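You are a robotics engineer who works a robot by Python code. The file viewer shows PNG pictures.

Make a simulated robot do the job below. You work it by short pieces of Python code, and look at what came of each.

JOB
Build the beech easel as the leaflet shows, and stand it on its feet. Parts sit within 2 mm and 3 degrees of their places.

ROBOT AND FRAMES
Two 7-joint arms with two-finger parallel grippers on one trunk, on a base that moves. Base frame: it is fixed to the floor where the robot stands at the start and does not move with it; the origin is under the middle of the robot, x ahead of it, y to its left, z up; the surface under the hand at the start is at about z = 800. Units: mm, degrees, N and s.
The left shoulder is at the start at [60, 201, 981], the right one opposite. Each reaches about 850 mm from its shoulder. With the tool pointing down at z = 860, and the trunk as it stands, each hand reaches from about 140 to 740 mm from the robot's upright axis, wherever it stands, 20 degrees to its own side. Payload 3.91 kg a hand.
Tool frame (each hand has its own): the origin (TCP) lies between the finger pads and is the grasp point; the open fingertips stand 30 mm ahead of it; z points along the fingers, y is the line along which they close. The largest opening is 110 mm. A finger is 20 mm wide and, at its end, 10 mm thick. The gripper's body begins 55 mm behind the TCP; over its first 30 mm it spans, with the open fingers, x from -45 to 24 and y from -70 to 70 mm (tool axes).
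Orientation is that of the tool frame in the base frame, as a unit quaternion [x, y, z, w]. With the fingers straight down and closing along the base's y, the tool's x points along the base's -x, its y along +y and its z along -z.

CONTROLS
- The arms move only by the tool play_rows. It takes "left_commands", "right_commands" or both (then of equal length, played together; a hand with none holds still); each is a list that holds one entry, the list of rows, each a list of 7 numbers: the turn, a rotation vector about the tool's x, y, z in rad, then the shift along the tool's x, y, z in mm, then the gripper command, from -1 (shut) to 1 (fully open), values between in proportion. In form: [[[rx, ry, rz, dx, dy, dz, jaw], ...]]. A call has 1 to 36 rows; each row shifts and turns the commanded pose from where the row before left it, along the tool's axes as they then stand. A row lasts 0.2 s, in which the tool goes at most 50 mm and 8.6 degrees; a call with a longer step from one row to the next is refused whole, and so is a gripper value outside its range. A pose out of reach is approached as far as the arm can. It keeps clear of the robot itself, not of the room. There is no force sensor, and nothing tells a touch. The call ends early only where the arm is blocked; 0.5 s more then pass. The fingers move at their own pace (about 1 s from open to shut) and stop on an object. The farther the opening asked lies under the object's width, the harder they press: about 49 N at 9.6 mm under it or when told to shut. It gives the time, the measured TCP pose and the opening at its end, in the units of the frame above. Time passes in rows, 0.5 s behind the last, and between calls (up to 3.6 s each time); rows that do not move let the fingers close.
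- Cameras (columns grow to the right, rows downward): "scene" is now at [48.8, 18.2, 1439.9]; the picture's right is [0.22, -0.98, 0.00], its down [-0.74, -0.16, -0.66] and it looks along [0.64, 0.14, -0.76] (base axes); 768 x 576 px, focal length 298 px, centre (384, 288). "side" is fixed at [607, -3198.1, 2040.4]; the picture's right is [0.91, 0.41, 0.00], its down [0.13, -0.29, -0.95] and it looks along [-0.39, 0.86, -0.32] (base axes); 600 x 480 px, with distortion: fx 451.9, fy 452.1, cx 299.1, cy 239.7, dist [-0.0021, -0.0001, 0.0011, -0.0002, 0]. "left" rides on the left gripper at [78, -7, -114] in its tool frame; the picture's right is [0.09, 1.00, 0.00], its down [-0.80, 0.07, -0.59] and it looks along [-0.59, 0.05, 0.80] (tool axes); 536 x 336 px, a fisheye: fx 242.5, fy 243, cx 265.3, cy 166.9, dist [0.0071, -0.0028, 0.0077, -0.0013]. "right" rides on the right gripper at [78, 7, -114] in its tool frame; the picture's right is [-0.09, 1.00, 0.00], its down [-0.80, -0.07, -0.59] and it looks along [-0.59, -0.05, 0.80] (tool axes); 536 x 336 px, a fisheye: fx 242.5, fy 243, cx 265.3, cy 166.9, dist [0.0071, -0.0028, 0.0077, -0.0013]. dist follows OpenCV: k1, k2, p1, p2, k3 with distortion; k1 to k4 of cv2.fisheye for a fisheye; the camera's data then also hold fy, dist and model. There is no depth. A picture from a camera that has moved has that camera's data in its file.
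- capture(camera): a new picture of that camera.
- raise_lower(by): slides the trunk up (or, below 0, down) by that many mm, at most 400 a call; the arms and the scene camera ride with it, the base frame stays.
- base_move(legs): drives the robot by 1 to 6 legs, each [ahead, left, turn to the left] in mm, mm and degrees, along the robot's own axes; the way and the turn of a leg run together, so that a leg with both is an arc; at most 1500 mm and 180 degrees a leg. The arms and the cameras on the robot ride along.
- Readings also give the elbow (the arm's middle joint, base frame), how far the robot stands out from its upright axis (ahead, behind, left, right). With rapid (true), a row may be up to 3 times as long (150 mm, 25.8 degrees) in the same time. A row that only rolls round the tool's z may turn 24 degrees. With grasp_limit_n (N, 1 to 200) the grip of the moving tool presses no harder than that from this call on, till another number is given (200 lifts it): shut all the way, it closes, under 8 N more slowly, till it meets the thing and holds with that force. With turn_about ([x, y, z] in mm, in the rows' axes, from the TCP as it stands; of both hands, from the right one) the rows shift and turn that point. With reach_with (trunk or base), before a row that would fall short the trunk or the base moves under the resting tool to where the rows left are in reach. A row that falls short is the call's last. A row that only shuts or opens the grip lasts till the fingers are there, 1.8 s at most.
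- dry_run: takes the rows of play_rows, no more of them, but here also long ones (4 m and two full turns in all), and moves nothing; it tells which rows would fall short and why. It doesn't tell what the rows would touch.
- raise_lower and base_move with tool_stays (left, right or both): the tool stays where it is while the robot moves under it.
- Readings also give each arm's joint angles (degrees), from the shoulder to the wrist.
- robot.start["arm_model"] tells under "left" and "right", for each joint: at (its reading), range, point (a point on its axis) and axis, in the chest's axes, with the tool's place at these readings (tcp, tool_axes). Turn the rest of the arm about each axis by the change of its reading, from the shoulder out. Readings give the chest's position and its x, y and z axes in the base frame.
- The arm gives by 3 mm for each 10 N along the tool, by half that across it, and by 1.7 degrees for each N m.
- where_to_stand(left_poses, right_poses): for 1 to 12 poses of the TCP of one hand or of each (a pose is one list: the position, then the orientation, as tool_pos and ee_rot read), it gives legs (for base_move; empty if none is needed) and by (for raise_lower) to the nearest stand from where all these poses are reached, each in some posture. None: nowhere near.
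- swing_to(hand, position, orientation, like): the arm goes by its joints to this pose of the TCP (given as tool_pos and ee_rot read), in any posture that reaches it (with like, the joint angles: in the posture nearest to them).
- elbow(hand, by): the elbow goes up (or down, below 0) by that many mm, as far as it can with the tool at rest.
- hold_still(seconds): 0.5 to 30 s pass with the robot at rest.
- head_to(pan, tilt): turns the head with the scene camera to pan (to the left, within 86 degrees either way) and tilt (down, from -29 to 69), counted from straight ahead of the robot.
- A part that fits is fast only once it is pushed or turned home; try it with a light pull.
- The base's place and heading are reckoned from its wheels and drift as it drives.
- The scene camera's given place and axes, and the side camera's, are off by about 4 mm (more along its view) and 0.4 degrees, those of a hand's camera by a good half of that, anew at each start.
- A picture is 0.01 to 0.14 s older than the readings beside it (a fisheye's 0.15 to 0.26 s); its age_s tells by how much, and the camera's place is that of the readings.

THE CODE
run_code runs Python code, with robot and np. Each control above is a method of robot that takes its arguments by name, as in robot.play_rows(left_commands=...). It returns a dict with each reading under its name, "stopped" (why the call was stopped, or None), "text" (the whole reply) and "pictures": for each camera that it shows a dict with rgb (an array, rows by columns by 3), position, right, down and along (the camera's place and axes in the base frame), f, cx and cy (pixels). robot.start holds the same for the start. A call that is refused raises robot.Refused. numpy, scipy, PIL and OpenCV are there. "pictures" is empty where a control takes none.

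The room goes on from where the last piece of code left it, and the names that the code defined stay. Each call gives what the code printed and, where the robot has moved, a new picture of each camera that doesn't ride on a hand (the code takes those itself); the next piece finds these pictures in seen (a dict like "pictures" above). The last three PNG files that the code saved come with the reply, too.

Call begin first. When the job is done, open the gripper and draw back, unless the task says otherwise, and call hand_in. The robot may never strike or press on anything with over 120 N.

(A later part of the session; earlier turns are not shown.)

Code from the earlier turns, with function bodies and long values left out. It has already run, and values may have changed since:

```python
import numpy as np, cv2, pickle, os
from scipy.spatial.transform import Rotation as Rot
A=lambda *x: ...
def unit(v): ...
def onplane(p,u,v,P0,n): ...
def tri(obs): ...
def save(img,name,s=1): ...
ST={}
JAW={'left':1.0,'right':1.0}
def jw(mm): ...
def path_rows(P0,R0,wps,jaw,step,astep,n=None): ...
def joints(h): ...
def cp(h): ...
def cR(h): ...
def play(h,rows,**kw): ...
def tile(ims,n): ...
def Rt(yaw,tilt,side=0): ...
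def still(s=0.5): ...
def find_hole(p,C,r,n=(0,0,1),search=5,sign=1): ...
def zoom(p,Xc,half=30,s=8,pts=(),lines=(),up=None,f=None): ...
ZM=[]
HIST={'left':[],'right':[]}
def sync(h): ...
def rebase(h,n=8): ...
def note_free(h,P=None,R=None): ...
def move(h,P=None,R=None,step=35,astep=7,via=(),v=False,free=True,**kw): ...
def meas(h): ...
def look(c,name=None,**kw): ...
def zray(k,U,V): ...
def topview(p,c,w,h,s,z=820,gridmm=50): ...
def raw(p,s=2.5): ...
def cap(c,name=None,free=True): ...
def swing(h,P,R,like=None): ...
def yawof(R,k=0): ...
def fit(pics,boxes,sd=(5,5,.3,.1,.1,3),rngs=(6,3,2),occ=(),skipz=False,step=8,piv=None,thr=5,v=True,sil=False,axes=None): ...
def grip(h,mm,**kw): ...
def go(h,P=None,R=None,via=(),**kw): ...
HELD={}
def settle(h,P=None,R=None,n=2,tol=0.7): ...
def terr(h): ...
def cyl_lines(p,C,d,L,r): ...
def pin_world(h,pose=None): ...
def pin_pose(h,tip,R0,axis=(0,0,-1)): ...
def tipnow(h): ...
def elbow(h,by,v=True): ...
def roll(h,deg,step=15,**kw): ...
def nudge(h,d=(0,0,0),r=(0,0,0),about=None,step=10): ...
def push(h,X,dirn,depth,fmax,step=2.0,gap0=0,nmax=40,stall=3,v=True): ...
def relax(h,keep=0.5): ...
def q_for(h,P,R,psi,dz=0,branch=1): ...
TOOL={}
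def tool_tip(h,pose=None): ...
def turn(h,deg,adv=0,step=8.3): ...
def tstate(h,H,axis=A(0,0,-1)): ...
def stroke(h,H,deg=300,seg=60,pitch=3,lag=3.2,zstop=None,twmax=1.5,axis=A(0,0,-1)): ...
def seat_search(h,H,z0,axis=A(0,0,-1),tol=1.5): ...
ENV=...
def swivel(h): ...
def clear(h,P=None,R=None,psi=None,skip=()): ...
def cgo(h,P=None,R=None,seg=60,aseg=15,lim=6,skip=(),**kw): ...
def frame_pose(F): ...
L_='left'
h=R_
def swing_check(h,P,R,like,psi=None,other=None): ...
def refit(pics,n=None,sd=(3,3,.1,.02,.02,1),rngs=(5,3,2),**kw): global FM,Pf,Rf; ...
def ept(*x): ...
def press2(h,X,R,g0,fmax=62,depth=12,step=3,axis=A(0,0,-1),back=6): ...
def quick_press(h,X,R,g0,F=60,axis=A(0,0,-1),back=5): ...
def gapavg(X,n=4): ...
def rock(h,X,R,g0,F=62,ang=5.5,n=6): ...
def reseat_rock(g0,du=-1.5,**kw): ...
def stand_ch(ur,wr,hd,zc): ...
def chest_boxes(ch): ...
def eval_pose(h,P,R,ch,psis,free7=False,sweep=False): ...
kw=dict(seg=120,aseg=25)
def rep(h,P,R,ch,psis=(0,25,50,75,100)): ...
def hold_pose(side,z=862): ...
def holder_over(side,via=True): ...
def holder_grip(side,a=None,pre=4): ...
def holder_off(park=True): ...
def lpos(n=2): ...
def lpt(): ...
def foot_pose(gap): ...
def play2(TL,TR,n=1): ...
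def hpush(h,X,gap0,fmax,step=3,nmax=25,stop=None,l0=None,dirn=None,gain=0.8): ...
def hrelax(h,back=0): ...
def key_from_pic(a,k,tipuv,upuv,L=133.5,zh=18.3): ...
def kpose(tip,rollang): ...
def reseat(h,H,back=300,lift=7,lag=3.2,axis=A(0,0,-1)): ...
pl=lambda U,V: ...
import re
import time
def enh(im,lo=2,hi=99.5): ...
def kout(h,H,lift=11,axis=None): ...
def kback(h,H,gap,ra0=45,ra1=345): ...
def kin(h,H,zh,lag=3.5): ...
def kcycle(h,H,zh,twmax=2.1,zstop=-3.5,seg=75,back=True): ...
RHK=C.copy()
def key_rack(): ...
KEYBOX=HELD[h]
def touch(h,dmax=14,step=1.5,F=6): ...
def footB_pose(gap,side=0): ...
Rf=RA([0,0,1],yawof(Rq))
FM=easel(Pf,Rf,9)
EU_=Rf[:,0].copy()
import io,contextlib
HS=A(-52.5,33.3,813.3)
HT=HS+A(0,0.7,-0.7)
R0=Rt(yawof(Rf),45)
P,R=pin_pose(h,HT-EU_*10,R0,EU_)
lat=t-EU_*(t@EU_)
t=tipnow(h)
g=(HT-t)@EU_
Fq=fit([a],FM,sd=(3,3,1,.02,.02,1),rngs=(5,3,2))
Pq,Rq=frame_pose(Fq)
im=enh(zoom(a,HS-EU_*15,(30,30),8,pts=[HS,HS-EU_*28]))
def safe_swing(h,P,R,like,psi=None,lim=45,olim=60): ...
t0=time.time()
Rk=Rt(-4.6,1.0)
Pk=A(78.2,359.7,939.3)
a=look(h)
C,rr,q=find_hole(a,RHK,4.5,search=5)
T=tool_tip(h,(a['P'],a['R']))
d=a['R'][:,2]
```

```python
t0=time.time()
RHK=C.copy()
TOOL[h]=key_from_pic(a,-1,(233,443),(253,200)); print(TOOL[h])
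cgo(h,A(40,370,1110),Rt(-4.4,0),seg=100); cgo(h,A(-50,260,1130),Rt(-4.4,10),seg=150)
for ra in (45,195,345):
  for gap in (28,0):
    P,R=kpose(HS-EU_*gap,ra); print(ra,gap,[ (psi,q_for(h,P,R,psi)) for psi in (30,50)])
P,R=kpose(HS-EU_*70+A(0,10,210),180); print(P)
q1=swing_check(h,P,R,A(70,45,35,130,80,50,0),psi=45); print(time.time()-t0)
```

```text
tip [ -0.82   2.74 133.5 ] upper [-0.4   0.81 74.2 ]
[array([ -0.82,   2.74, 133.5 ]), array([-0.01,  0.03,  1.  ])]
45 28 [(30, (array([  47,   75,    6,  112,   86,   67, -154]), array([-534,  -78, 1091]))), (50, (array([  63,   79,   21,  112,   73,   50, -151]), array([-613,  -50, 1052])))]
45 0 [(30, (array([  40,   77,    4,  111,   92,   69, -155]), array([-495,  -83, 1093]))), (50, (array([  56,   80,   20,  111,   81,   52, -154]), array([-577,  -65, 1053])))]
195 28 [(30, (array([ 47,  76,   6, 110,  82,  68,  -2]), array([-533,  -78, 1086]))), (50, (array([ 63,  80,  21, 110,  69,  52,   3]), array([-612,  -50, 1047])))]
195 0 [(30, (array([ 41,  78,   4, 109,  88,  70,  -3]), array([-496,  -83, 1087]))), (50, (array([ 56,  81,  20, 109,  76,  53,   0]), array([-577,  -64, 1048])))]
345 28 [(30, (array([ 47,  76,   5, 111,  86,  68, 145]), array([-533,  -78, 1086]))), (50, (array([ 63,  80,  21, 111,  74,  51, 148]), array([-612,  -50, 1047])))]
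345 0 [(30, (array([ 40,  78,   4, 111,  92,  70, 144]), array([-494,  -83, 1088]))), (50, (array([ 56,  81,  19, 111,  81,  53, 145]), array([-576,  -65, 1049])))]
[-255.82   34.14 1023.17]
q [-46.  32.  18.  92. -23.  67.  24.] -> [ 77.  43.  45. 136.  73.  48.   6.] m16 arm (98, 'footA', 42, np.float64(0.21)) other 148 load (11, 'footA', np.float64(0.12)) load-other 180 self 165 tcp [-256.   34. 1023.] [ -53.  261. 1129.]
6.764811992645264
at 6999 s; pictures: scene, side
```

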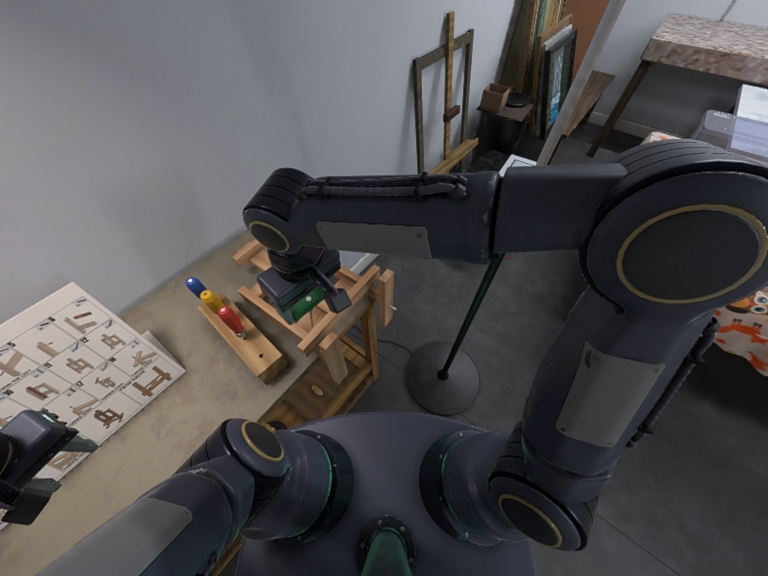

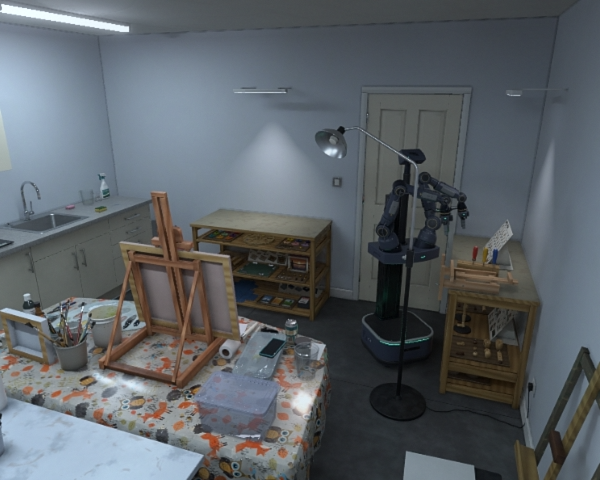

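```python
t0=time.time()
cgo(h,A(-100,160,1175),Rt(-4.4,15),seg=150)
P,R=kpose(HS-EU_*70+A(0,10,250),180)
safe_swing(h,P,R,A(70,45,35,130,80,50,0),psi=42,lim=40)
P,R=kpose(HS-EU_*48,180); cgo(h,P+A(-10,0,100),R,seg=90); cgo(h,P,R,seg=90); print(joints(h),ST['right_elbow'],swivel(h),clear(h))
cgo(L_,A(160,400,1075),Rt(0,0),**kw); aL=holder_over(-1); holder_grip(-1,aL); print(joints(L_),ST['left_elbow'])
settle(h,n=1); a=look(h)
Fq=fit([a],FM,sd=(3,3,1,.02,.02,1),rngs=(5,3,2),occ=[[a['P'],a['R'],A(-14,-42,5),A(14,42,34)]]); Pq,Rq=frame_pose(Fq); print(Pq+Rq@A(-190.5,-110,-15),HS,yawof(Rq))
im1=enh(zoom(a,HS-EU_*20,(18,24),14,pts=[tool_tip(h),HS,HS-EU_*28]))
roll(h,-100,step=23); go(h,*kpose(HS-EU_*48,80)); b=look(h); im2=enh(zoom(b,HS-EU_*20,(18,24),14,pts=[tool_tip(h),HS,HS-EU_*28]))
save(tile([im1,im2],2),'a.png'); print(joints(h),ST['right_elbow']); print(time.time()-t0)
```

```text
q [-33.  18.  16.  97. -20.  68.   7.] -> [ 80.  34.  51. 138.  75.  50.  13.] m14 arm (112, 'lamp', 15, np.float64(0.54)) other 233 load (68, 'footA', np.float64(0.21)) load-other 205 self 165 tcp [-256.   34. 1063.] [-101.  159. 1175.]
right swung [-255.41   32.97 1063.5 ] err [ 0.41 -1.17  0.33] joints [ 78.4  32.3  49.1 137.6  75.8  52.1  13. ] None
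right cmd [-243.84   25.07  913.17] err [ 2.73  2.79 -2.57] [ 0.13 -0.24 -0.39] open 75.0
[ 69.5  80.   24.9 110.1  60.4  48.3  -6.7] [-640.98  -29.43 1041.6 ] 52.23111800190247 [(128, 'lamp', 34), (151, 'footB', 46), (172, 'stileB', 46)]
fit d [ 0.33  0.71  0.   -0.08 -0.   -0.27] n 152 med px 0.30 sd [0.14 0.09 0.08 0.04 0.02 0.05] -> P [128.18 262.95 828.  ] yaw 2.40
left opening 25.6 err [-0.09  0.38  0.7 ]
left opening 19.5 err [-0.08  0.48 -0.2 ]
holder 19.5 (array([ 0.54, -0.32,  4.24]), array([ 0.23,  0.02, -0.  ]))
[  5.1  64.7  15.9  62.7 -40.1  61.3  78.8] [  91.55  308.4  1218.1 ]
fit d [0.37 2.42 0.14 0.03 0.01 0.45] n 229 med px 0.31 sd [0.22 0.45 0.11 0.02 0.02 0.14] -> P [128.22 264.66 828.14] yaw 3.12
[-50.03  34.63 813.04] [-52.5  33.3 813.3] 3.118542461858234
[ 86.   89.3  41.2 112.8  34.6  29.9 -88.6] [-704.67   38.06  978.2 ]
138.00601267814636
at 7033 s; pictures: scene, side, a.png
```

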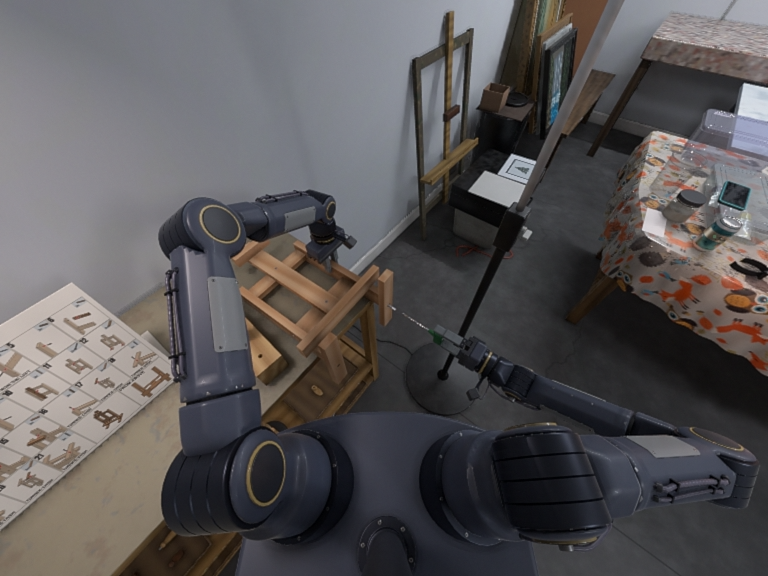

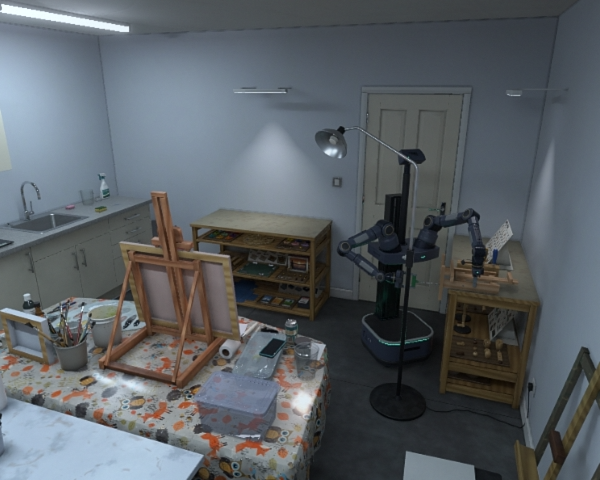

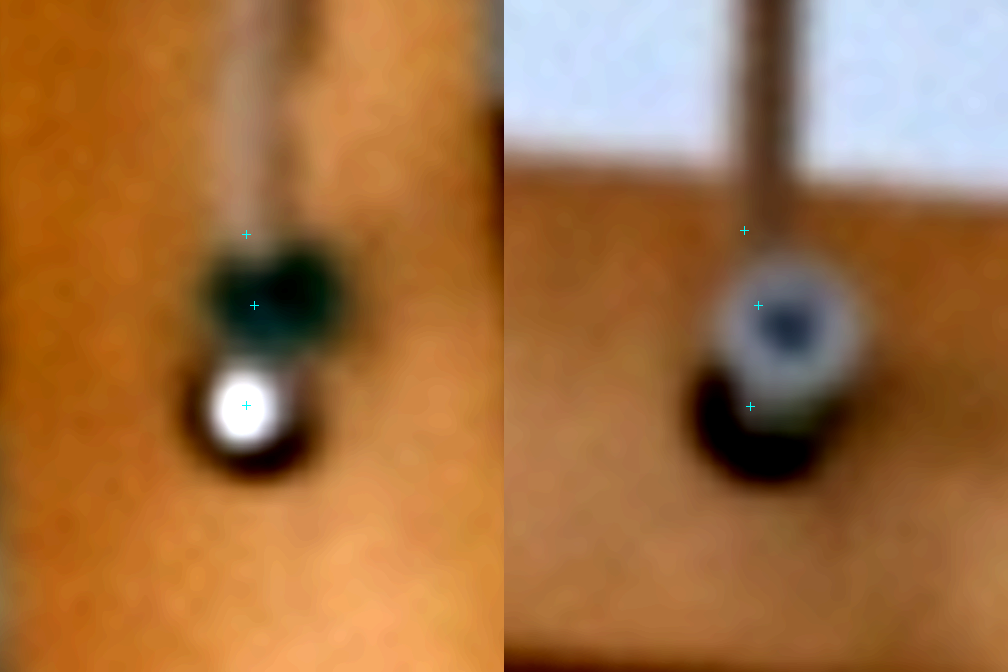

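```python
o1=[zray(-2,272,295),zray(-1,284,327)]; o2=[zray(-2,250,412),zray(-1,261,415)]; o3=[zray(-2,255,200),zray(-1,264,200)]
XH,r=tri(o1); print('head',XH,XH-HS,r); XC,r=tri(o2); print('sink',XC,XC-HS,r)
for o in o2: print(onplane(*o,HS+EU_*1,EU_))
for o in o1: print(onplane(*o,HS-EU_*27,EU_))
for (p,u,v) in o3:
    X=onplane(p,u,v,p['P']+p['R'][:,2]*125,p['R'][:,2]); print('shaft in tool',p['R'].T@(X-p['P']))
print(terr(h),swivel(h))
```

```text
head [-78.1   33.28 811.52] [-25.6   -0.02  -1.78] [array([0.3, 0.3]), array([ 0.4, -0.3])]
sink [-49.04  33.45 812.53] [ 3.46  0.15 -0.77] [array([0.3, 0.3]), array([ 0.3, -0.2])]
[-51.51  33.57 813.57]
[-51.51  33.63 812.14]
[-79.53  33.49 812.36]
[-79.52  33.24 811.11]
shaft in tool [ -0.27   2.56 125.  ]
shaft in tool [  0.23   1.8  125.  ]
(array([-1.06,  1.39,  1.68]), array([-0.06,  0.18, -0.12])) 76.54787981574339
at 7033 s; pictures: none, as the robot has not moved
```

```python
t0=time.time()
TOOL[h]=[A(-0.6,2.4,133.5),unit([-0.006,0.023,1])]
HK=A(-51.0,33.55,812.9); HV=A(-78.5,33.3,811.6)+EU_*27.5
elbow(h,80); go(h,*kpose(HV-EU_*36,45),step=10); settle(h,n=2); print(joints(h),ST['right_elbow'])
l0=lpt(); a=cap(h); im1=enh(zoom(a,HK-EU_*25,(14,18),14,pts=[tool_tip(h,(a['P'],a['R'])),HV-EU_*27.5]))
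st,lat=kin(h,HV,27.5); print('in',st,lat)
d=HK-HV; nudge(h,(d-EU_*(d@EU_))*0.9); print(tstate(h,HK,EU_),terr(h))
d,tq=stroke(h,HK,300,seg=60,zstop=-3,twmax=2.1,axis=EU_); print('left',lpt()-l0,terr(h))
a=look(h,free=False); im2=enh(zoom(a,HK-EU_*25,(14,18),14,pts=[tool_tip(h,(a['P'],a['R'])),HK]))
save(tile([im1,im2],2),'a.png'); print(time.time()-t0)
```

```text
right elbow [-634.24  -38.17 1055.7 ]
[  70.2   81.7   27.2  111.8   64.    43.6 -145.7] [-647.03  -27.48 1031.  ]
in (25.766058681127575, 6.051058666336429, -0.028770698529463786) [-0.04  0.82  0.23]
(24.932456940533008, 5.2312714727771965, -0.011619043350065464) (array([-5.21, -0.57, -0.6 ]), array([ 0.01, -0.04,  0.47]))
   25.2/0.0 24.8/0.1 24.4/0.0 24.2/-0.0 25.2/-0.1 lag 5.5
left [ 3.13  0.69 -0.51] (array([-5.49,  0.07, -1.19]), array([0.06, 0.5 , 0.25]))
209.56676650047302
at 7055 s; pictures: scene, side, a.png
```

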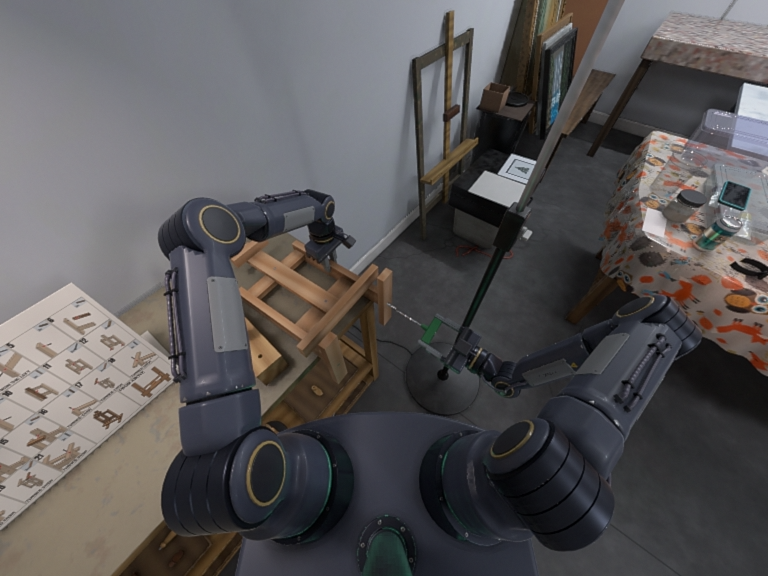

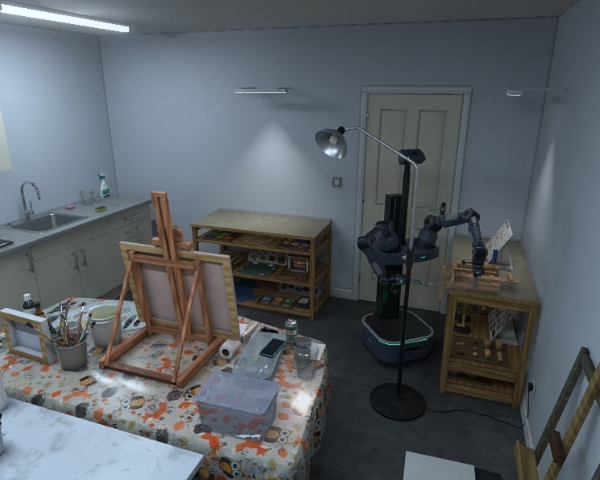

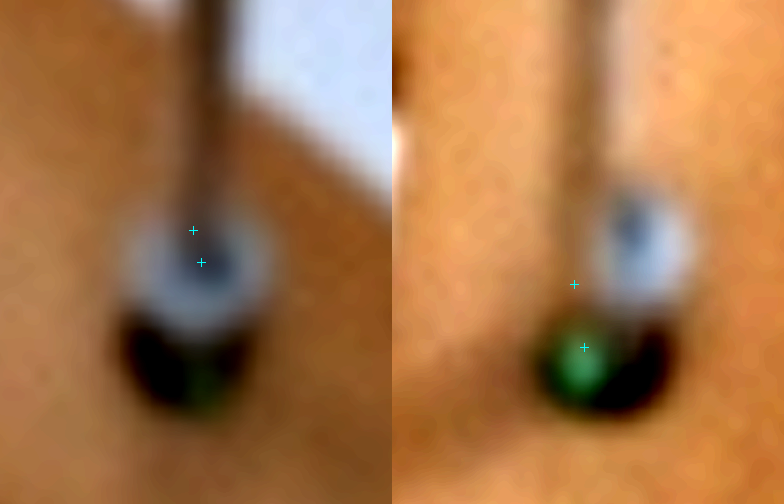

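```python
t0=time.time()
print(kout(h,HK,lift=16)); sync(h); print('left',lpt()-l0)
V=[];ims=[];cur=345
for ra in (345,200,45):
    if ra!=cur: kback(h,HK,41,ra0=ra,ra1=cur)
    cur=ra; a=look(h); V.append(a); ims.append(enh(zoom(a,HK-EU_*22,(16,22),14,pts=[tool_tip(h,(a['P'],a['R'])),HV-EU_*27.5,HK])))
save(tile(ims,3),'a.png'); print(joints(h),ST['right_elbow'],time.time()-t0)
```

```text
(25.180201572727984, 40.86178536633766, -0.3177453084157606, 0.10793267755452225)
left [ 3.04  0.68 -0.5 ]
[  75.8   83.    32.   113.    57.5   38.4 -141.1] [-673.04  -10.88 1018.5 ] 82.45346665382385
at 7063 s; pictures: scene, side, a.png
```

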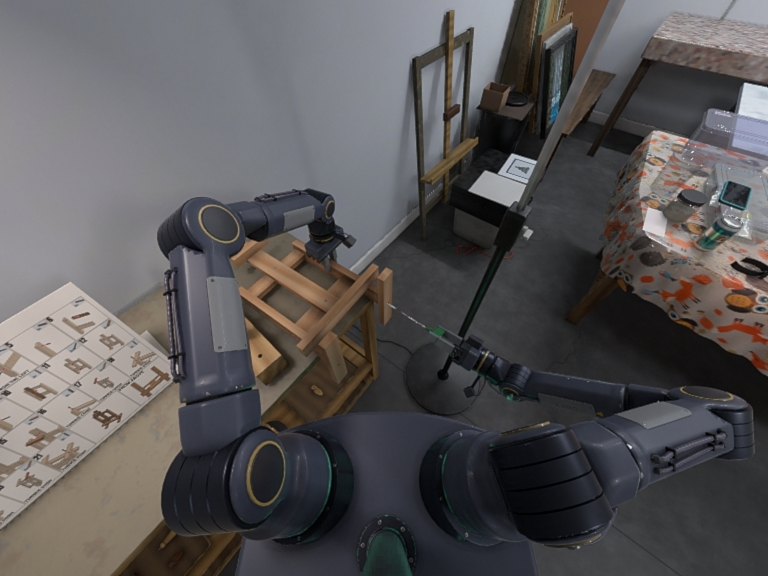

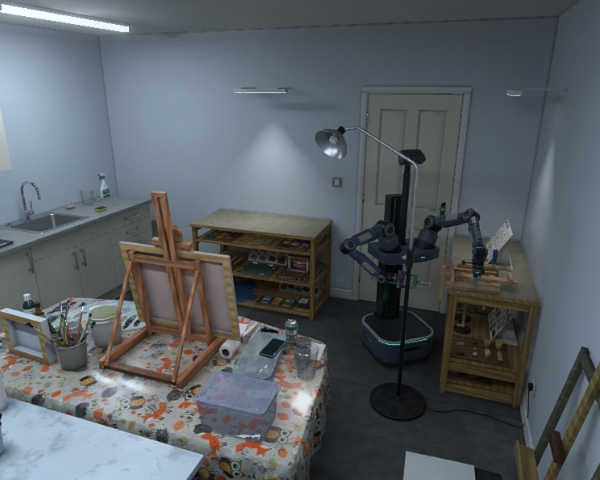

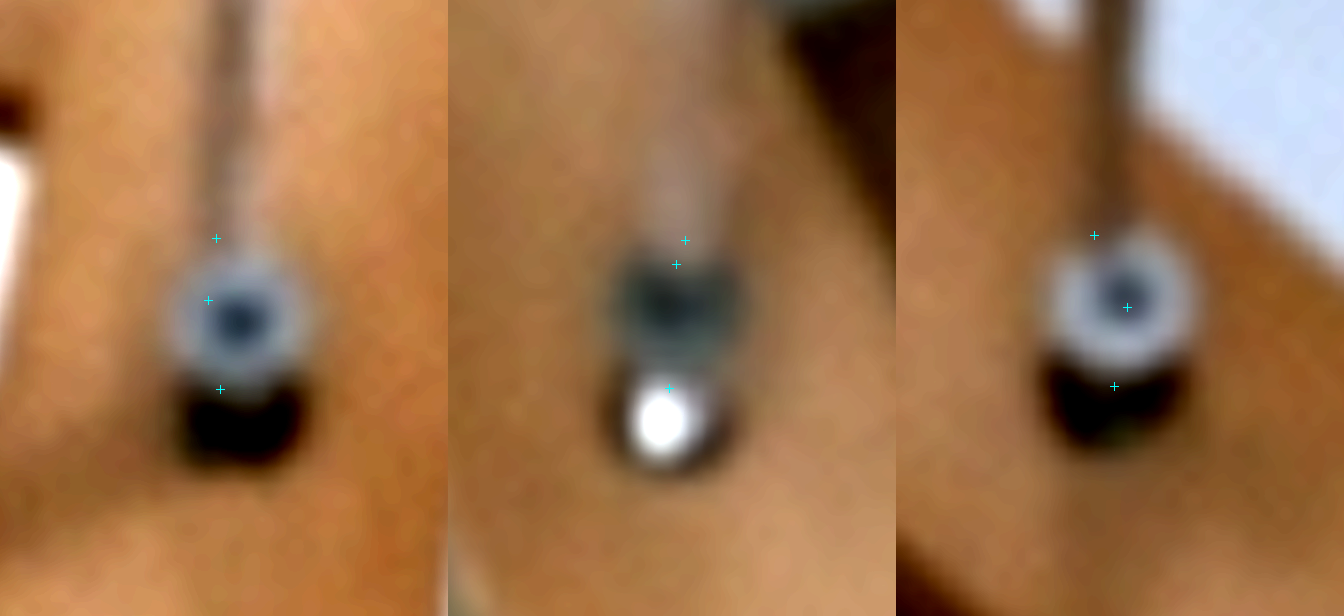

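```python
t0=time.time()
o1=[zray(-3,241,320),zray(-2,230,305),zray(-1,227,298)]; o2=[zray(-3,243,405),zray(-2,222,412),zray(-1,217,380)]; o3=[zray(-3,236,190),zray(-2,240,190),zray(-1,216,190)]
XH,r=tri(o1); print('head',XH,r); XC,r=tri(o2); print('sink',XC,r)
ys=[]
for (p,u,v) in o3:
    X=onplane(p,u,v,p['P']+p['R'][:,2]*122,p['R'][:,2]); print('shaft in tool',p['R'].T@(X-p['P']))
TOOL[h]=[A(-0.6,1.4,133.5),unit([-0.006,0.013,1])]
go(h,*kpose(XH-EU_*5,45),step=4); print(settle(h,n=2))
for i in range(3):
    t=tool_tip(h)-XH; lat=t-EU_*(t@EU_); g=-t@EU_
    nudge(h,-lat*0.6+EU_*min(g+0.3,2.5),step=3); print(t,terr(h)[0])
a=cap(h,free=False); T=tool_tip(h,(a['P'],a['R'])); save(enh(zoom(a,T,(12,14),22,pts=[T,XH])),'a.png'); print(T-XH,time.time()-t0)
```

```text
head [-73.11  32.09 812.79] [array([0.6, 0.6]), array([ 0.8, -0.2]), array([-0.2, -0.3])]
sink [-46.83  32.64 813.58] [array([0.5, 0.5]), array([ 0.7, -0.2]), array([-0.2, -0.2])]
shaft in tool [ -0.16   1.09 122.  ]
shaft in tool [ -0.39   2.18 122.  ]
shaft in tool [  0.05   1.25 122.  ]
(array([ 0.53,  0.8 , -1.06]), array([-0.11, -0.09,  0.01]))
[-4.47  0.62 -0.87] [-1.12  0.83 -0.16]
[-3.6   0.31  0.58] [-3.56  0.89 -0.04]
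[-3.56  0.66  0.4 ] [-5.48  0.93 -0.03]
[-2.97  0.6   0.55] 52.96232485771179
at 7070 s; pictures: scene, side, a.png
```

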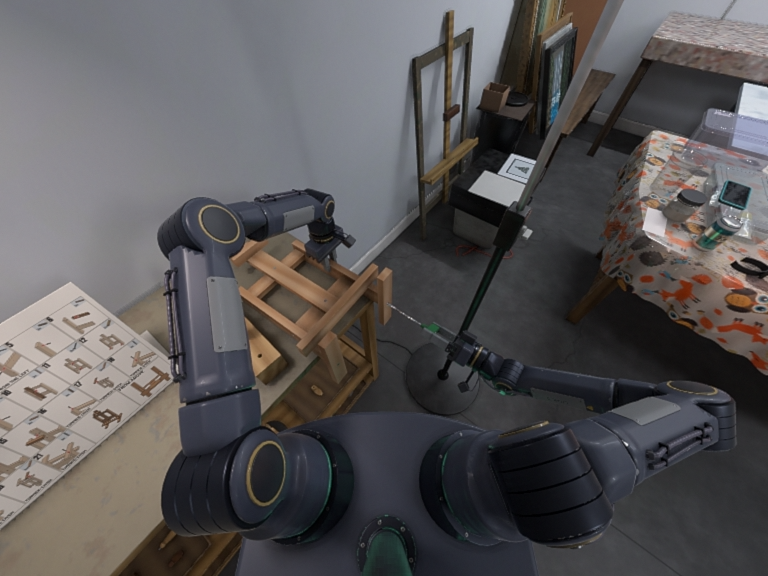

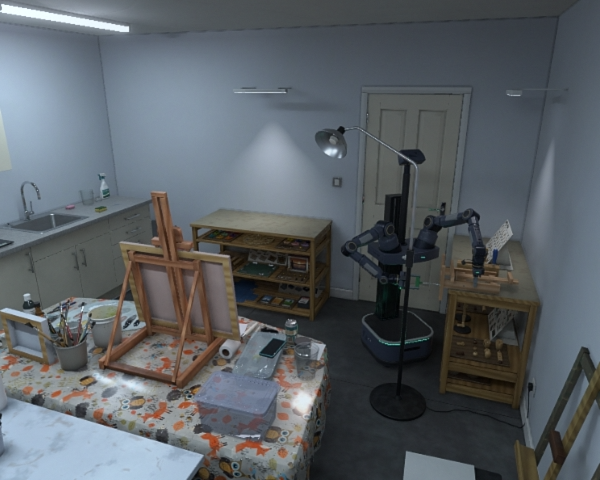

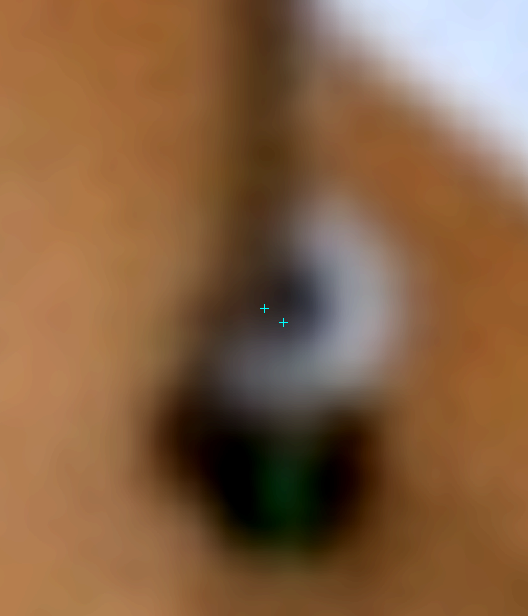

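```python
t0=time.time()
def vis_shift(k,uv_head):
    p,Xc=ZM[k][0],ZM[k][1]; X=onplane(*zray(k,*uv_head),Xc,EU_); return X-Xc
dv=vis_shift(-1,(302,305)); print(dv, a['R'].T@dv)
XH=tool_tip(h,(a['P'],a['R']))+dv; print(XH)
e=terr(h)[0]; nudge(h,e+(-EU_*1.2),step=4)
for i in range(3):
    t=np.mean([tool_tip(h),(still(),tool_tip(h))[1]],0)-XH; lat=t-EU_*(t@EU_); print(t)
    if np.linalg.norm(lat)<0.45: break
    nudge(h,-lat*0.8,step=3)
nudge(h,EU_*(-t@EU_+3.0),step=2); print(tstate(h,XH,EU_))
a=cap(h,free=False); T=tool_tip(h,(a['P'],a['R'])); im1=enh(zoom(a,T,(12,14),20,pts=[T]))
for i in range(3):
    turn(h,20); still(); print(np.round(tstate(h,XH,EU_),1))
a=cap(h,free=False); T=tool_tip(h,(a['P'],a['R'])); im2=enh(zoom(a,T,(12,14),20,pts=[T])); save(tile([im1,im2],2),'a.png'); print(time.time()-t0)
```

```text
[ 0.05 -1.22 -1.23] [ 0.   -1.73  0.  ]
[-76.03  31.47 812.12]
[-2.24  1.49  1.12]
[-3.68 -0.08 -0.42]
(-3.776338059125128, 1.7115872125700946, 0.027850137345347647)
[-2.9  2.6  0. ]
[-2.9  2.6  0.1]
[-2.7  2.8  0. ]
73.32721519470215
at 7080 s; pictures: scene, side, a.png
```

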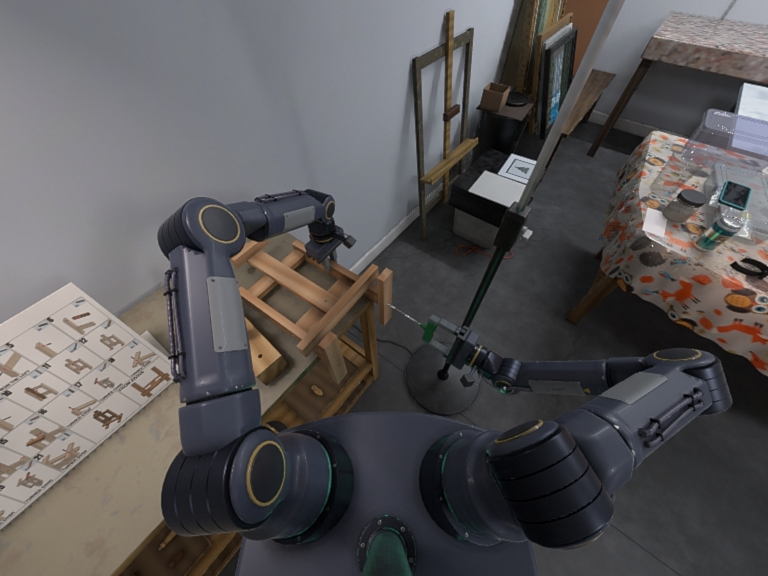

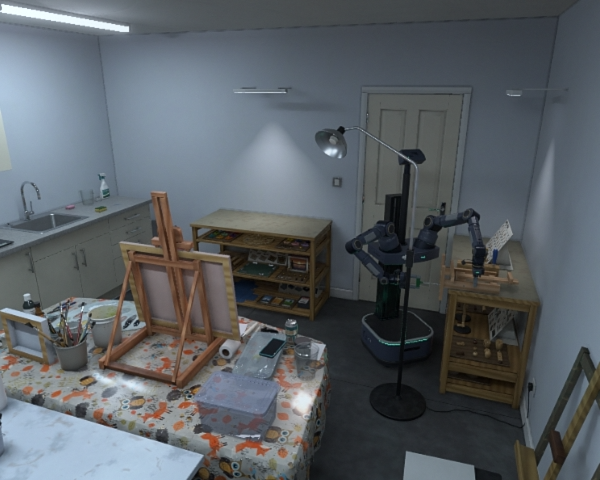

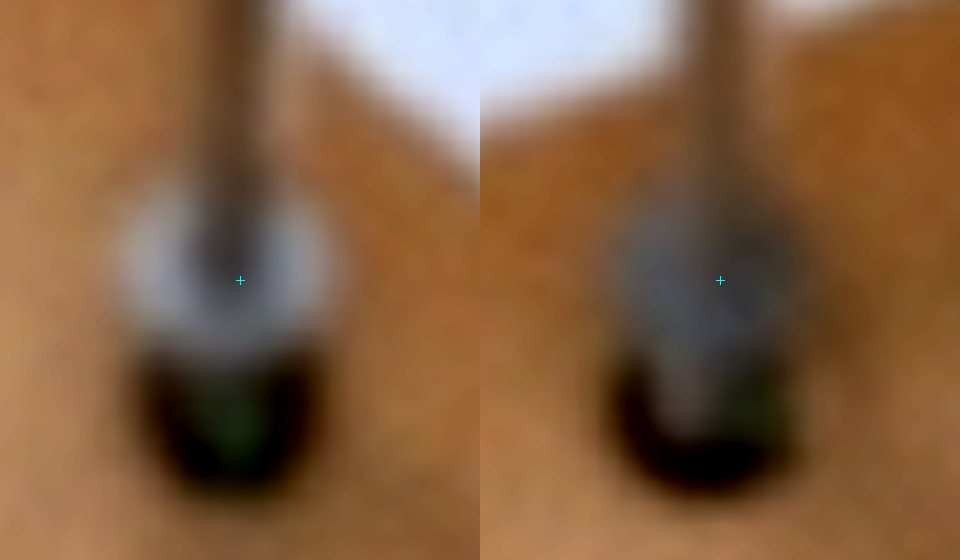

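```python
t0=time.time()
TOOL[h]=[A(-0.6,2.0,133.5),unit([-0.006,0.018,1])]
HK=A(-48.5,32.6,813.0); l0=lpt()
t=np.mean([tool_tip(h),(still(),tool_tip(h))[1]],0)-HK; lat=t-EU_*(t@EU_); print(lat); nudge(h,-lat*0.7+EU_*1.0,step=3); print(tstate(h,HK,EU_))
d,tq=stroke(h,HK,240,seg=60,zstop=-3,twmax=2.1,axis=EU_,lag=3.6); print('left',lpt()-l0,terr(h))
a=cap(h,free=False); T=tool_tip(h,(a['P'],a['R'])); save(enh(zoom(a,T,(12,14),20,pts=[T])),'a.png'); print(T-HK,time.time()-t0)
```

```text
[-0.02  0.44 -0.11]
(23.940252332269377, 2.8715858541304797, 0.07239985216238161)
   24.2/0.1 23.0/0.1 22.7/0.3 22.7/0.2 lag 4.1
left [ 0.03  0.02 -0.04] (array([-4.06, -0.01, -1.24]), array([-0.21, -0.38,  0.32]))
[-22.69  -1.33  -0.91] 82.27377414703369
at 7091 s; pictures: scene, side, a.png
```

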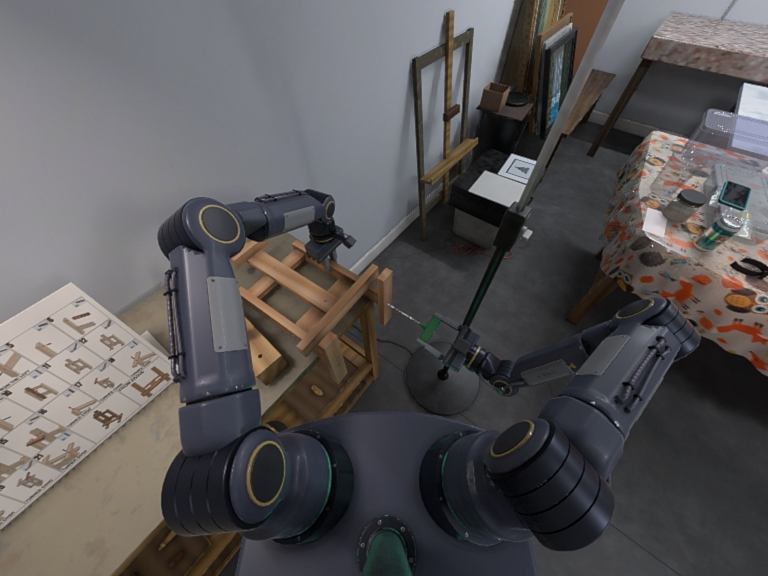

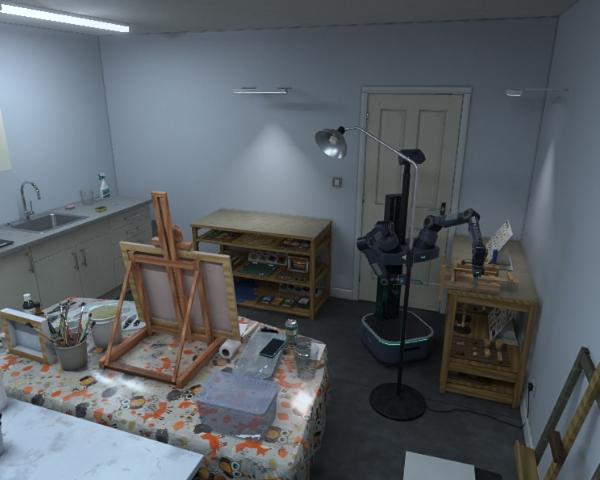

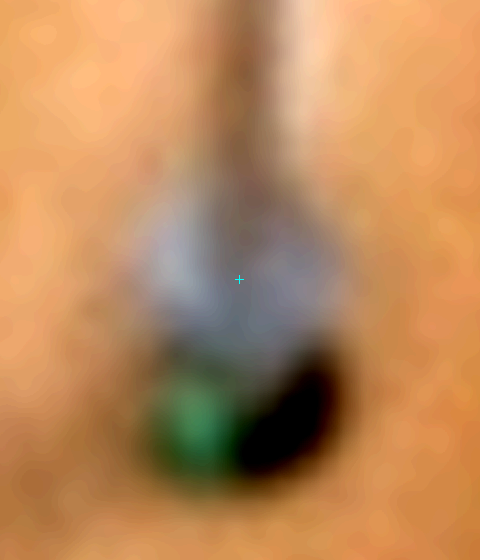

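```python
KS={'z':22.7,'lat':np.zeros(3)}
def klat(H,n=1):
    t=np.mean([tool_tip(h)]+[(still(),tool_tip(h))[1] for i in range(n-1)],0)-H; return t-EU_*(t@EU_),-t@EU_
def kenter(H,z0,lag=3.5):
    tg=KS['lat']
    for i in range(3):
        lat,z=klat(H); e=lat-tg
        if np.linalg.norm(e)<0.9 or i==2: break
        nudge(h,-e*0.6+EU_*max(0,z-z0-6),step=4)
    P=cp(h)-e*0.4; R=cR(h); J=JAW[h]; g=z-z0
    play(h,path_rows(cp(h),R,[(P+EU_*(g-5),R)],J,5,4)+path_rows(P+EU_*(g-5),R,[(P+EU_*(g+lag-1),R)],J,2.6,4)); still()
    z,l,tw=tstate(h,H,EU_); done=0
    if z>z0+1.7:
        for k in range(2):
            turn(h,20); still(); done+=20; z,l,tw=tstate(h,H,EU_)
            if z<z0+1.7: break
        else:
            if not seat_search(h,H,z0,EU_,tol=1.7): raise RuntimeError('key not in')
            z,l,tw=tstate(h,H,EU_); print('searched')
    lat,_=klat(H); KS['lat']=KS['lat']*0.5+lat*0.5
    print('in %.1f (was %.1f) lag %.1f tw %.1f turned %d'%(z,z0,l,tw,done),lat.round(1)); return done
def kstroke(H,deg,twmax,lag=3.5):
    log=[]; done=0; z,l,tw=tstate(h,H,EU_); zs=[]
    while done<deg-1e-6:
        s=min(150 if z>4.5 else 50 if z>1.0 else 20,deg-done)
        turn(h,s,adv=3*s/360+float(np.clip((lag-l)*0.4,-.6,.8))); still(); done+=s
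        z,l,tw=tstate(h,H,EU_); log.append('%.1f/%.1f'%(z,tw)); zs.append(z-3*(deg-done)/360)
        if tw>twmax: print('  ',' '.join(log),'TORQUE after',done); return True
    KS['z']=float(np.mean(zs[-3:])); print('  ',' '.join(log),'lag %.1f left %.1f'%(l,(lpt()-l0)@EU_)); return False
def kloop(n,twmax=2.9):
    for k in range(n):
        z0,z,l,tw=kout(h,HK,lift=10)
        if l<-1.8: raise RuntimeError('key seems stuck %s'%((z0,z,l,tw),))
        note_free(h,*meas(h)); HIST[h]=HIST[h][-3:]; rebase(h,3)
        kback(h,HK+KS['lat'],KS['z']+9); note_free(h,*meas(h)); rebase(h,3)
        d=kenter(HK,KS['z'])
        if kstroke(HK,300-d,twmax): return True
    return False
t0=time.time(); HIST[h]=[]
print(kloop(3),time.time()-t0)
```

```text
in 21.6 (was 22.7) lag 1.0 tw 0.5 turned 0 [-0.   0.2  0.1]
   20.8/0.7 19.9/0.9 lag 3.1 left -0.1
in 20.4 (was 19.7) lag 2.8 tw 0.4 turned 0 [-0.   0.6  0.4]
   18.3/0.7 18.0/1.0 lag 3.7 left -0.3
in 18.1 (was 17.5) lag 3.9 tw 0.4 turned 0 [-0.   0.7  0. ]
   15.5/1.2 14.4/1.4 lag 3.0 left -0.1
False 392.6974973678589
at 7143 s; pictures: scene, side
```

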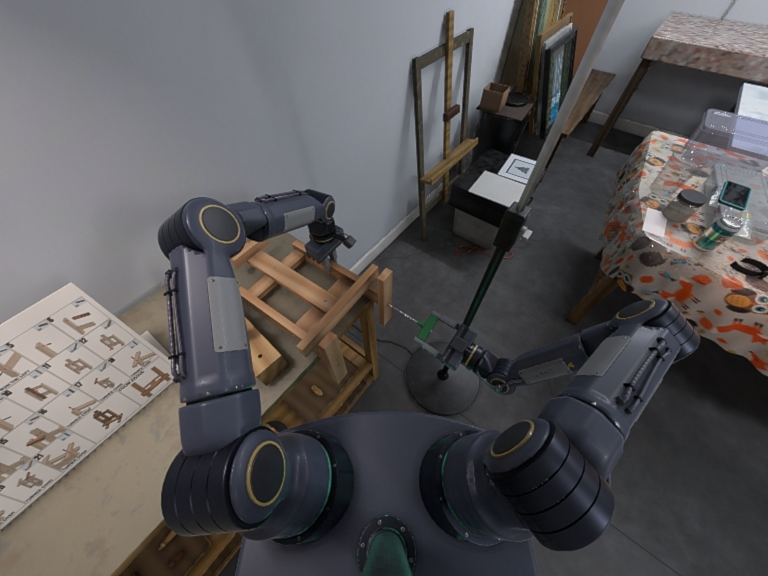

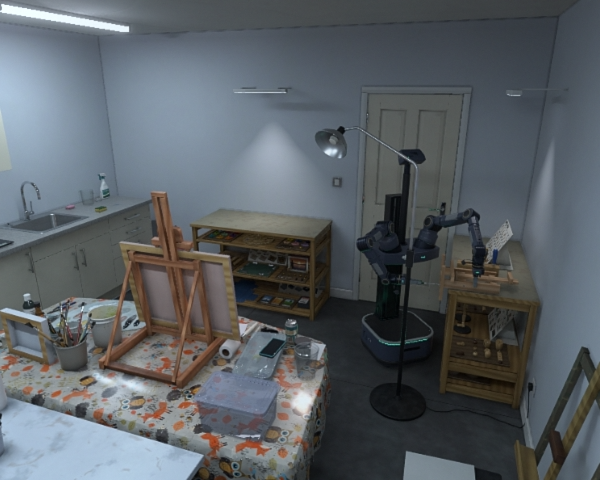

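```python
t0=time.time(); print(kloop(3),time.time()-t0)
```

```text
in 14.6 (was 14.3) lag 2.0 tw 0.6 turned 0 [-0.   0.8  0.5]
   13.4/1.1 11.8/1.6 lag 2.7 left 0.0
in 13.2 (was 12.0) lag 3.7 tw 0.7 turned 0 [-0.1  1.3  0.7]
   11.3/1.3 9.8/1.6 lag 3.0 left 0.1
Traceback (most recent call last):
  File "code388", line 1, in <module>
    t0=time.time(); print(kloop(3),time.time()-t0)
                          ~~~~~^^^
  File "code387", line 33, in kloop
    if l<-1.8: raise RuntimeError('key seems stuck %s'%((z0,z,l,tw),))
               ^^^^^^^^^^^^^^^^^^^^^^^^^^^^^^^^^^^^^^^^^^^^^^^^^^^^^^^
RuntimeError: key seems stuck (9.833723892858414, 17.232430096401583, -2.5996508926524986, 0.08232551466581182)
at 7177 s; pictures: scene, side
```

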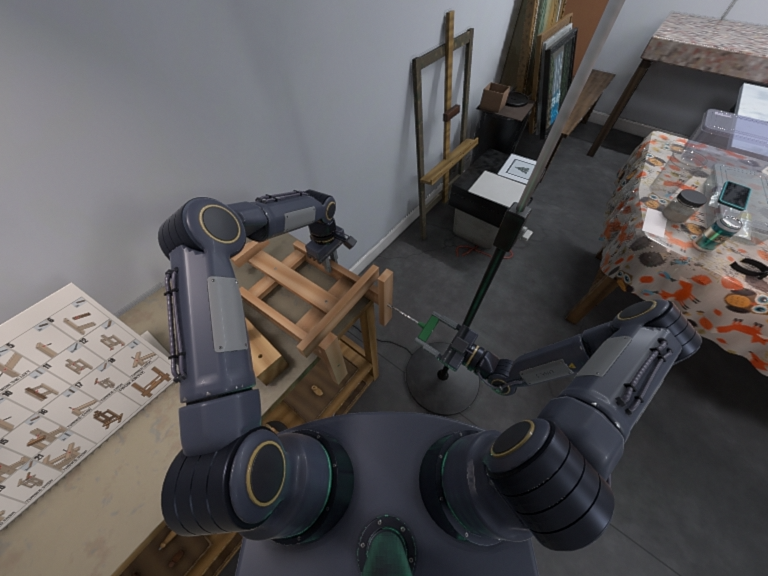

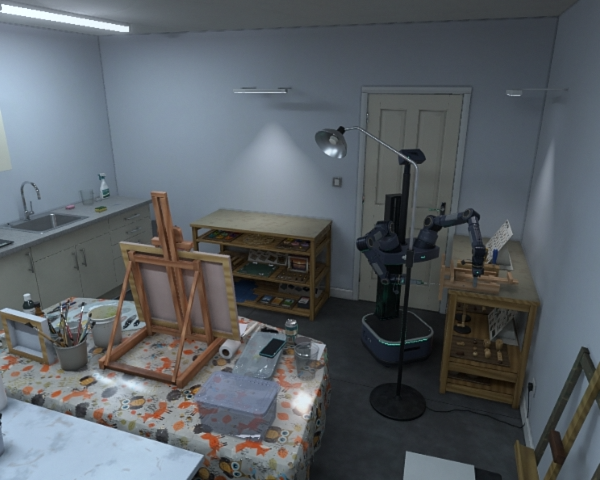

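```python
t0=time.time()
still(); print(tstate(h,HK,EU_),terr(h),'left',lpt()-l0)
nudge(h,-EU_*4); print(tstate(h,HK,EU_),terr(h),'left',lpt()-l0)
a=cap(h,free=False); T=tool_tip(h,(a['P'],a['R'])); save(enh(zoom(a,T,(12,16),20,pts=[T,HK-EU_*13,HK])),'a.png'); print(time.time()-t0)
```

```text
(17.231335216087103, -2.600742420246765, 0.08067305730150229) (array([ 2.63, -0.66, -0.38]), array([-0.08, -0.04, -0.03])) left [-1.85  0.34  0.26]
(21.601070599517616, -2.230805789859957, 0.06414514832762959) (array([ 2.27, -0.91, -0.42]), array([-0.06,  0.  ,  0.  ])) left [-1.9   0.29  0.26]
22.130287885665894
at 7179 s; pictures: scene, side, a.png
```

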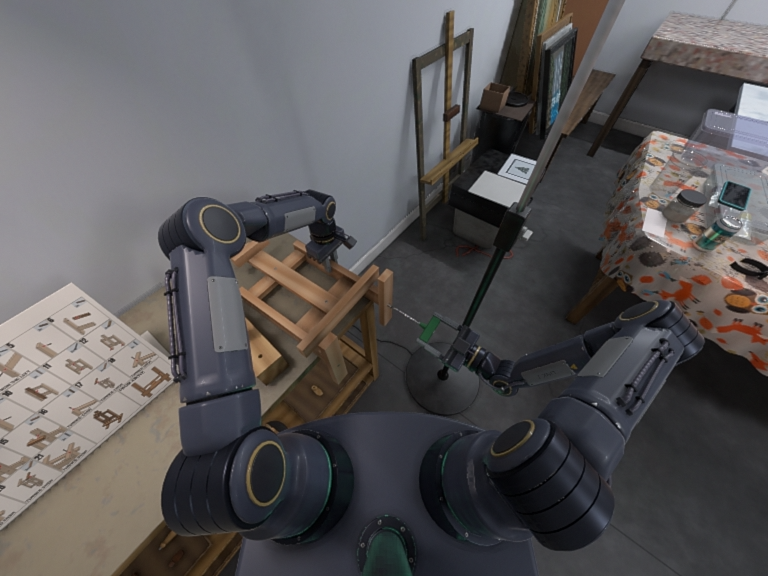

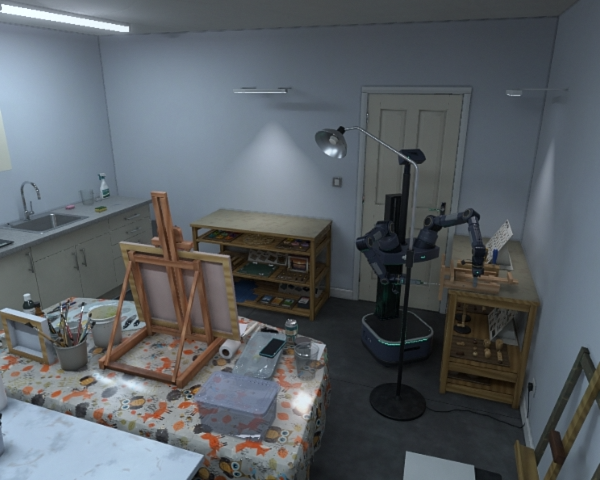

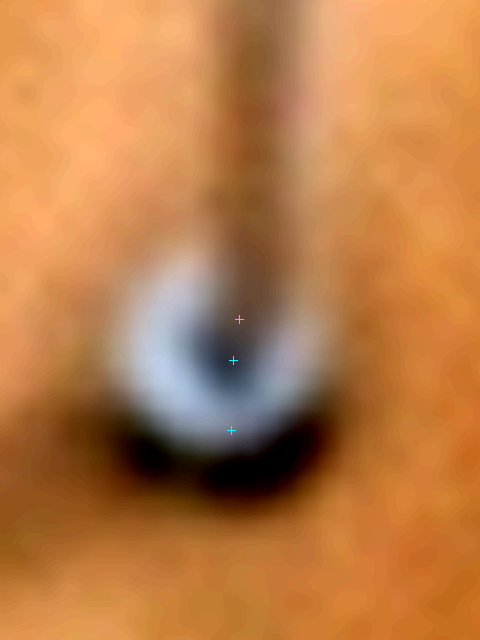

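```python
t0=time.time()
def kout(h,H,lift=11,axis=None):
    axis=EU_ if axis is None else axis
    z0,l0_,tw=tstate(h,H,axis); t,ax=TOOL[h]; J=JAW[h]; P,R=cp(h),cR(h); tip=P+R@t; un=max(tw,0)+1.0
    R1=R@Rot.from_rotvec(ax*np.radians(-un)).as_matrix(); P1=tip-R1@t
    rows=path_rows(P,R,[(P1,R1)],J,10,8)+[[0,0,0,0,0,0,J]]+path_rows(P1,R1,[(P1-axis*(l0_+lift),R1)],J,5,8)
    play(h,rows); still(); z,l,tw2=tstate(h,H,axis); return z0,z,l,tw2
def kloop(n,twmax=2.9,out=True):
    global HK,l0
    for k in range(n):
        if out or k>0:
            z0,z,l,tw=kout(h,HK,lift=12); dl=(lpt()-l0)@EU_
            if z-z0+dl<5.5: raise RuntimeError('key seems stuck %s'%((z0,z,l,tw,dl),))
        dl=(lpt()-l0)@EU_
        if abs(dl)>0.7: HK=HK+EU_*dl; l0=lpt(); print('easel moved %.1f'%dl)
        sync(h); kback(h,HK+KS['lat'],KS['z']+9); note_free(h,*meas(h)); note_free(h,*meas(h)); rebase(h,2)
        d=kenter(HK,KS['z'])
        if kstroke(HK,300-d,twmax): return True
    return False
TOOL[h]=[A(-0.6,1.6,133.5),unit([-0.006,0.015,1])]; print(KS)
print(kloop(3,out=False),time.time()-t0)
```

```text
{'z': 9.945171279797233, 'lat': array([-0.04,  0.99,  0.51])}
easel moved -1.9
in 11.5 (was 9.9) lag 4.1 tw 0.0 turned 20 [-0.1  2.2 -0.4]
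   8.3/1.2 6.4/1.7 lag 1.7 left 1.3
easel moved 1.3
in 7.6 (was 6.8) lag 3.3 tw 1.0 turned 0 [-0.1  1.6 -0.6]
   7.1/1.9 5.9/1.8 lag 4.0 left 0.2
in 5.8 (was 5.9) lag 2.6 tw 0.7 turned 0 [-0.1  1.2  0.2]
   4.2/1.8 3.8/1.7 3.6/1.6 3.6/1.7 lag 3.8 left 0.1
False 477.4723525047302
at 7232 s; pictures: scene, side
```

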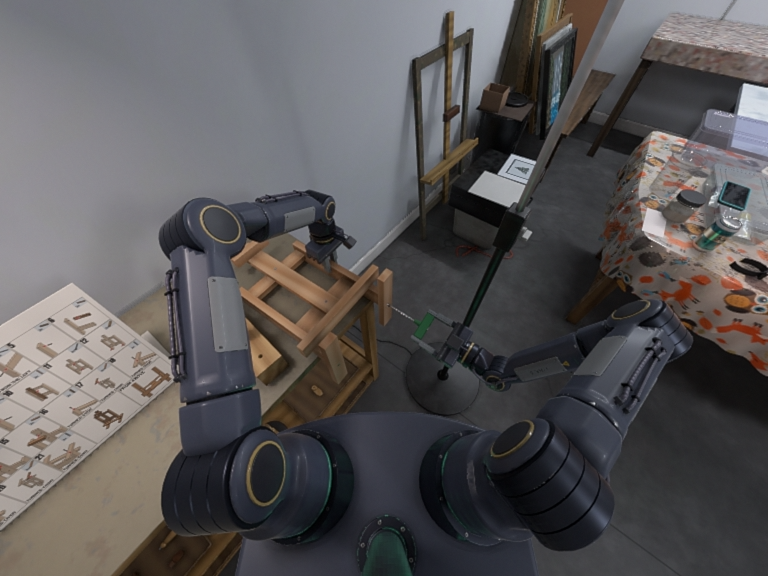

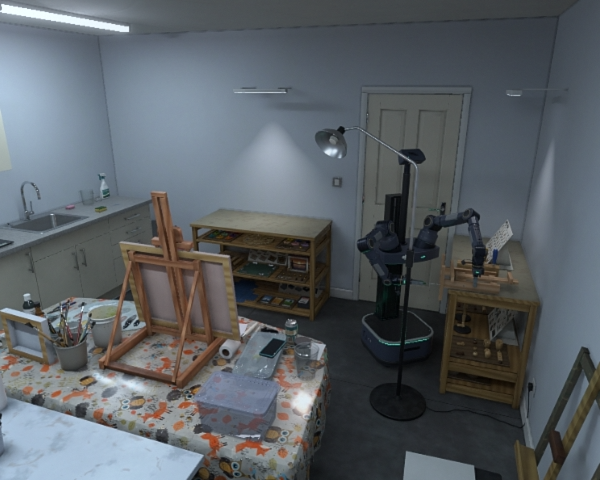

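```python
t0=time.time(); r_=kloop(2); print(r_,time.time()-t0)
a=cap(h,free=False); T=tool_tip(h,(a['P'],a['R'])); save(enh(zoom(a,T,(12,16),20,pts=[T,HK])),'a.png')
```

```text
easel moved -1.1
in 3.9 (was 3.3) lag 3.7 tw 0.9 turned 0 [-0.1  2.1  0.5]
   3.1/1.7 2.9/1.8 3.1/2.0 2.7/1.9 1.9/2.1 0.8/2.0 lag 2.7 left 0.4
in 1.7 (was 1.4) lag 2.2 tw 0.6 turned 0 [-0.1  2.  -0.8]
   1.5/2.0 0.4/2.0 0.7/2.0 0.3/1.8 0.7/1.8 -0.2/2.1 0.6/2.4 0.0/1.9 -0.5/1.9 -0.9/2.0 -1.3/2.0 -1.4/2.0 lag 3.3 left 0.6
False 466.9242787361145
at 7282 s; pictures: scene, side, a.png
```

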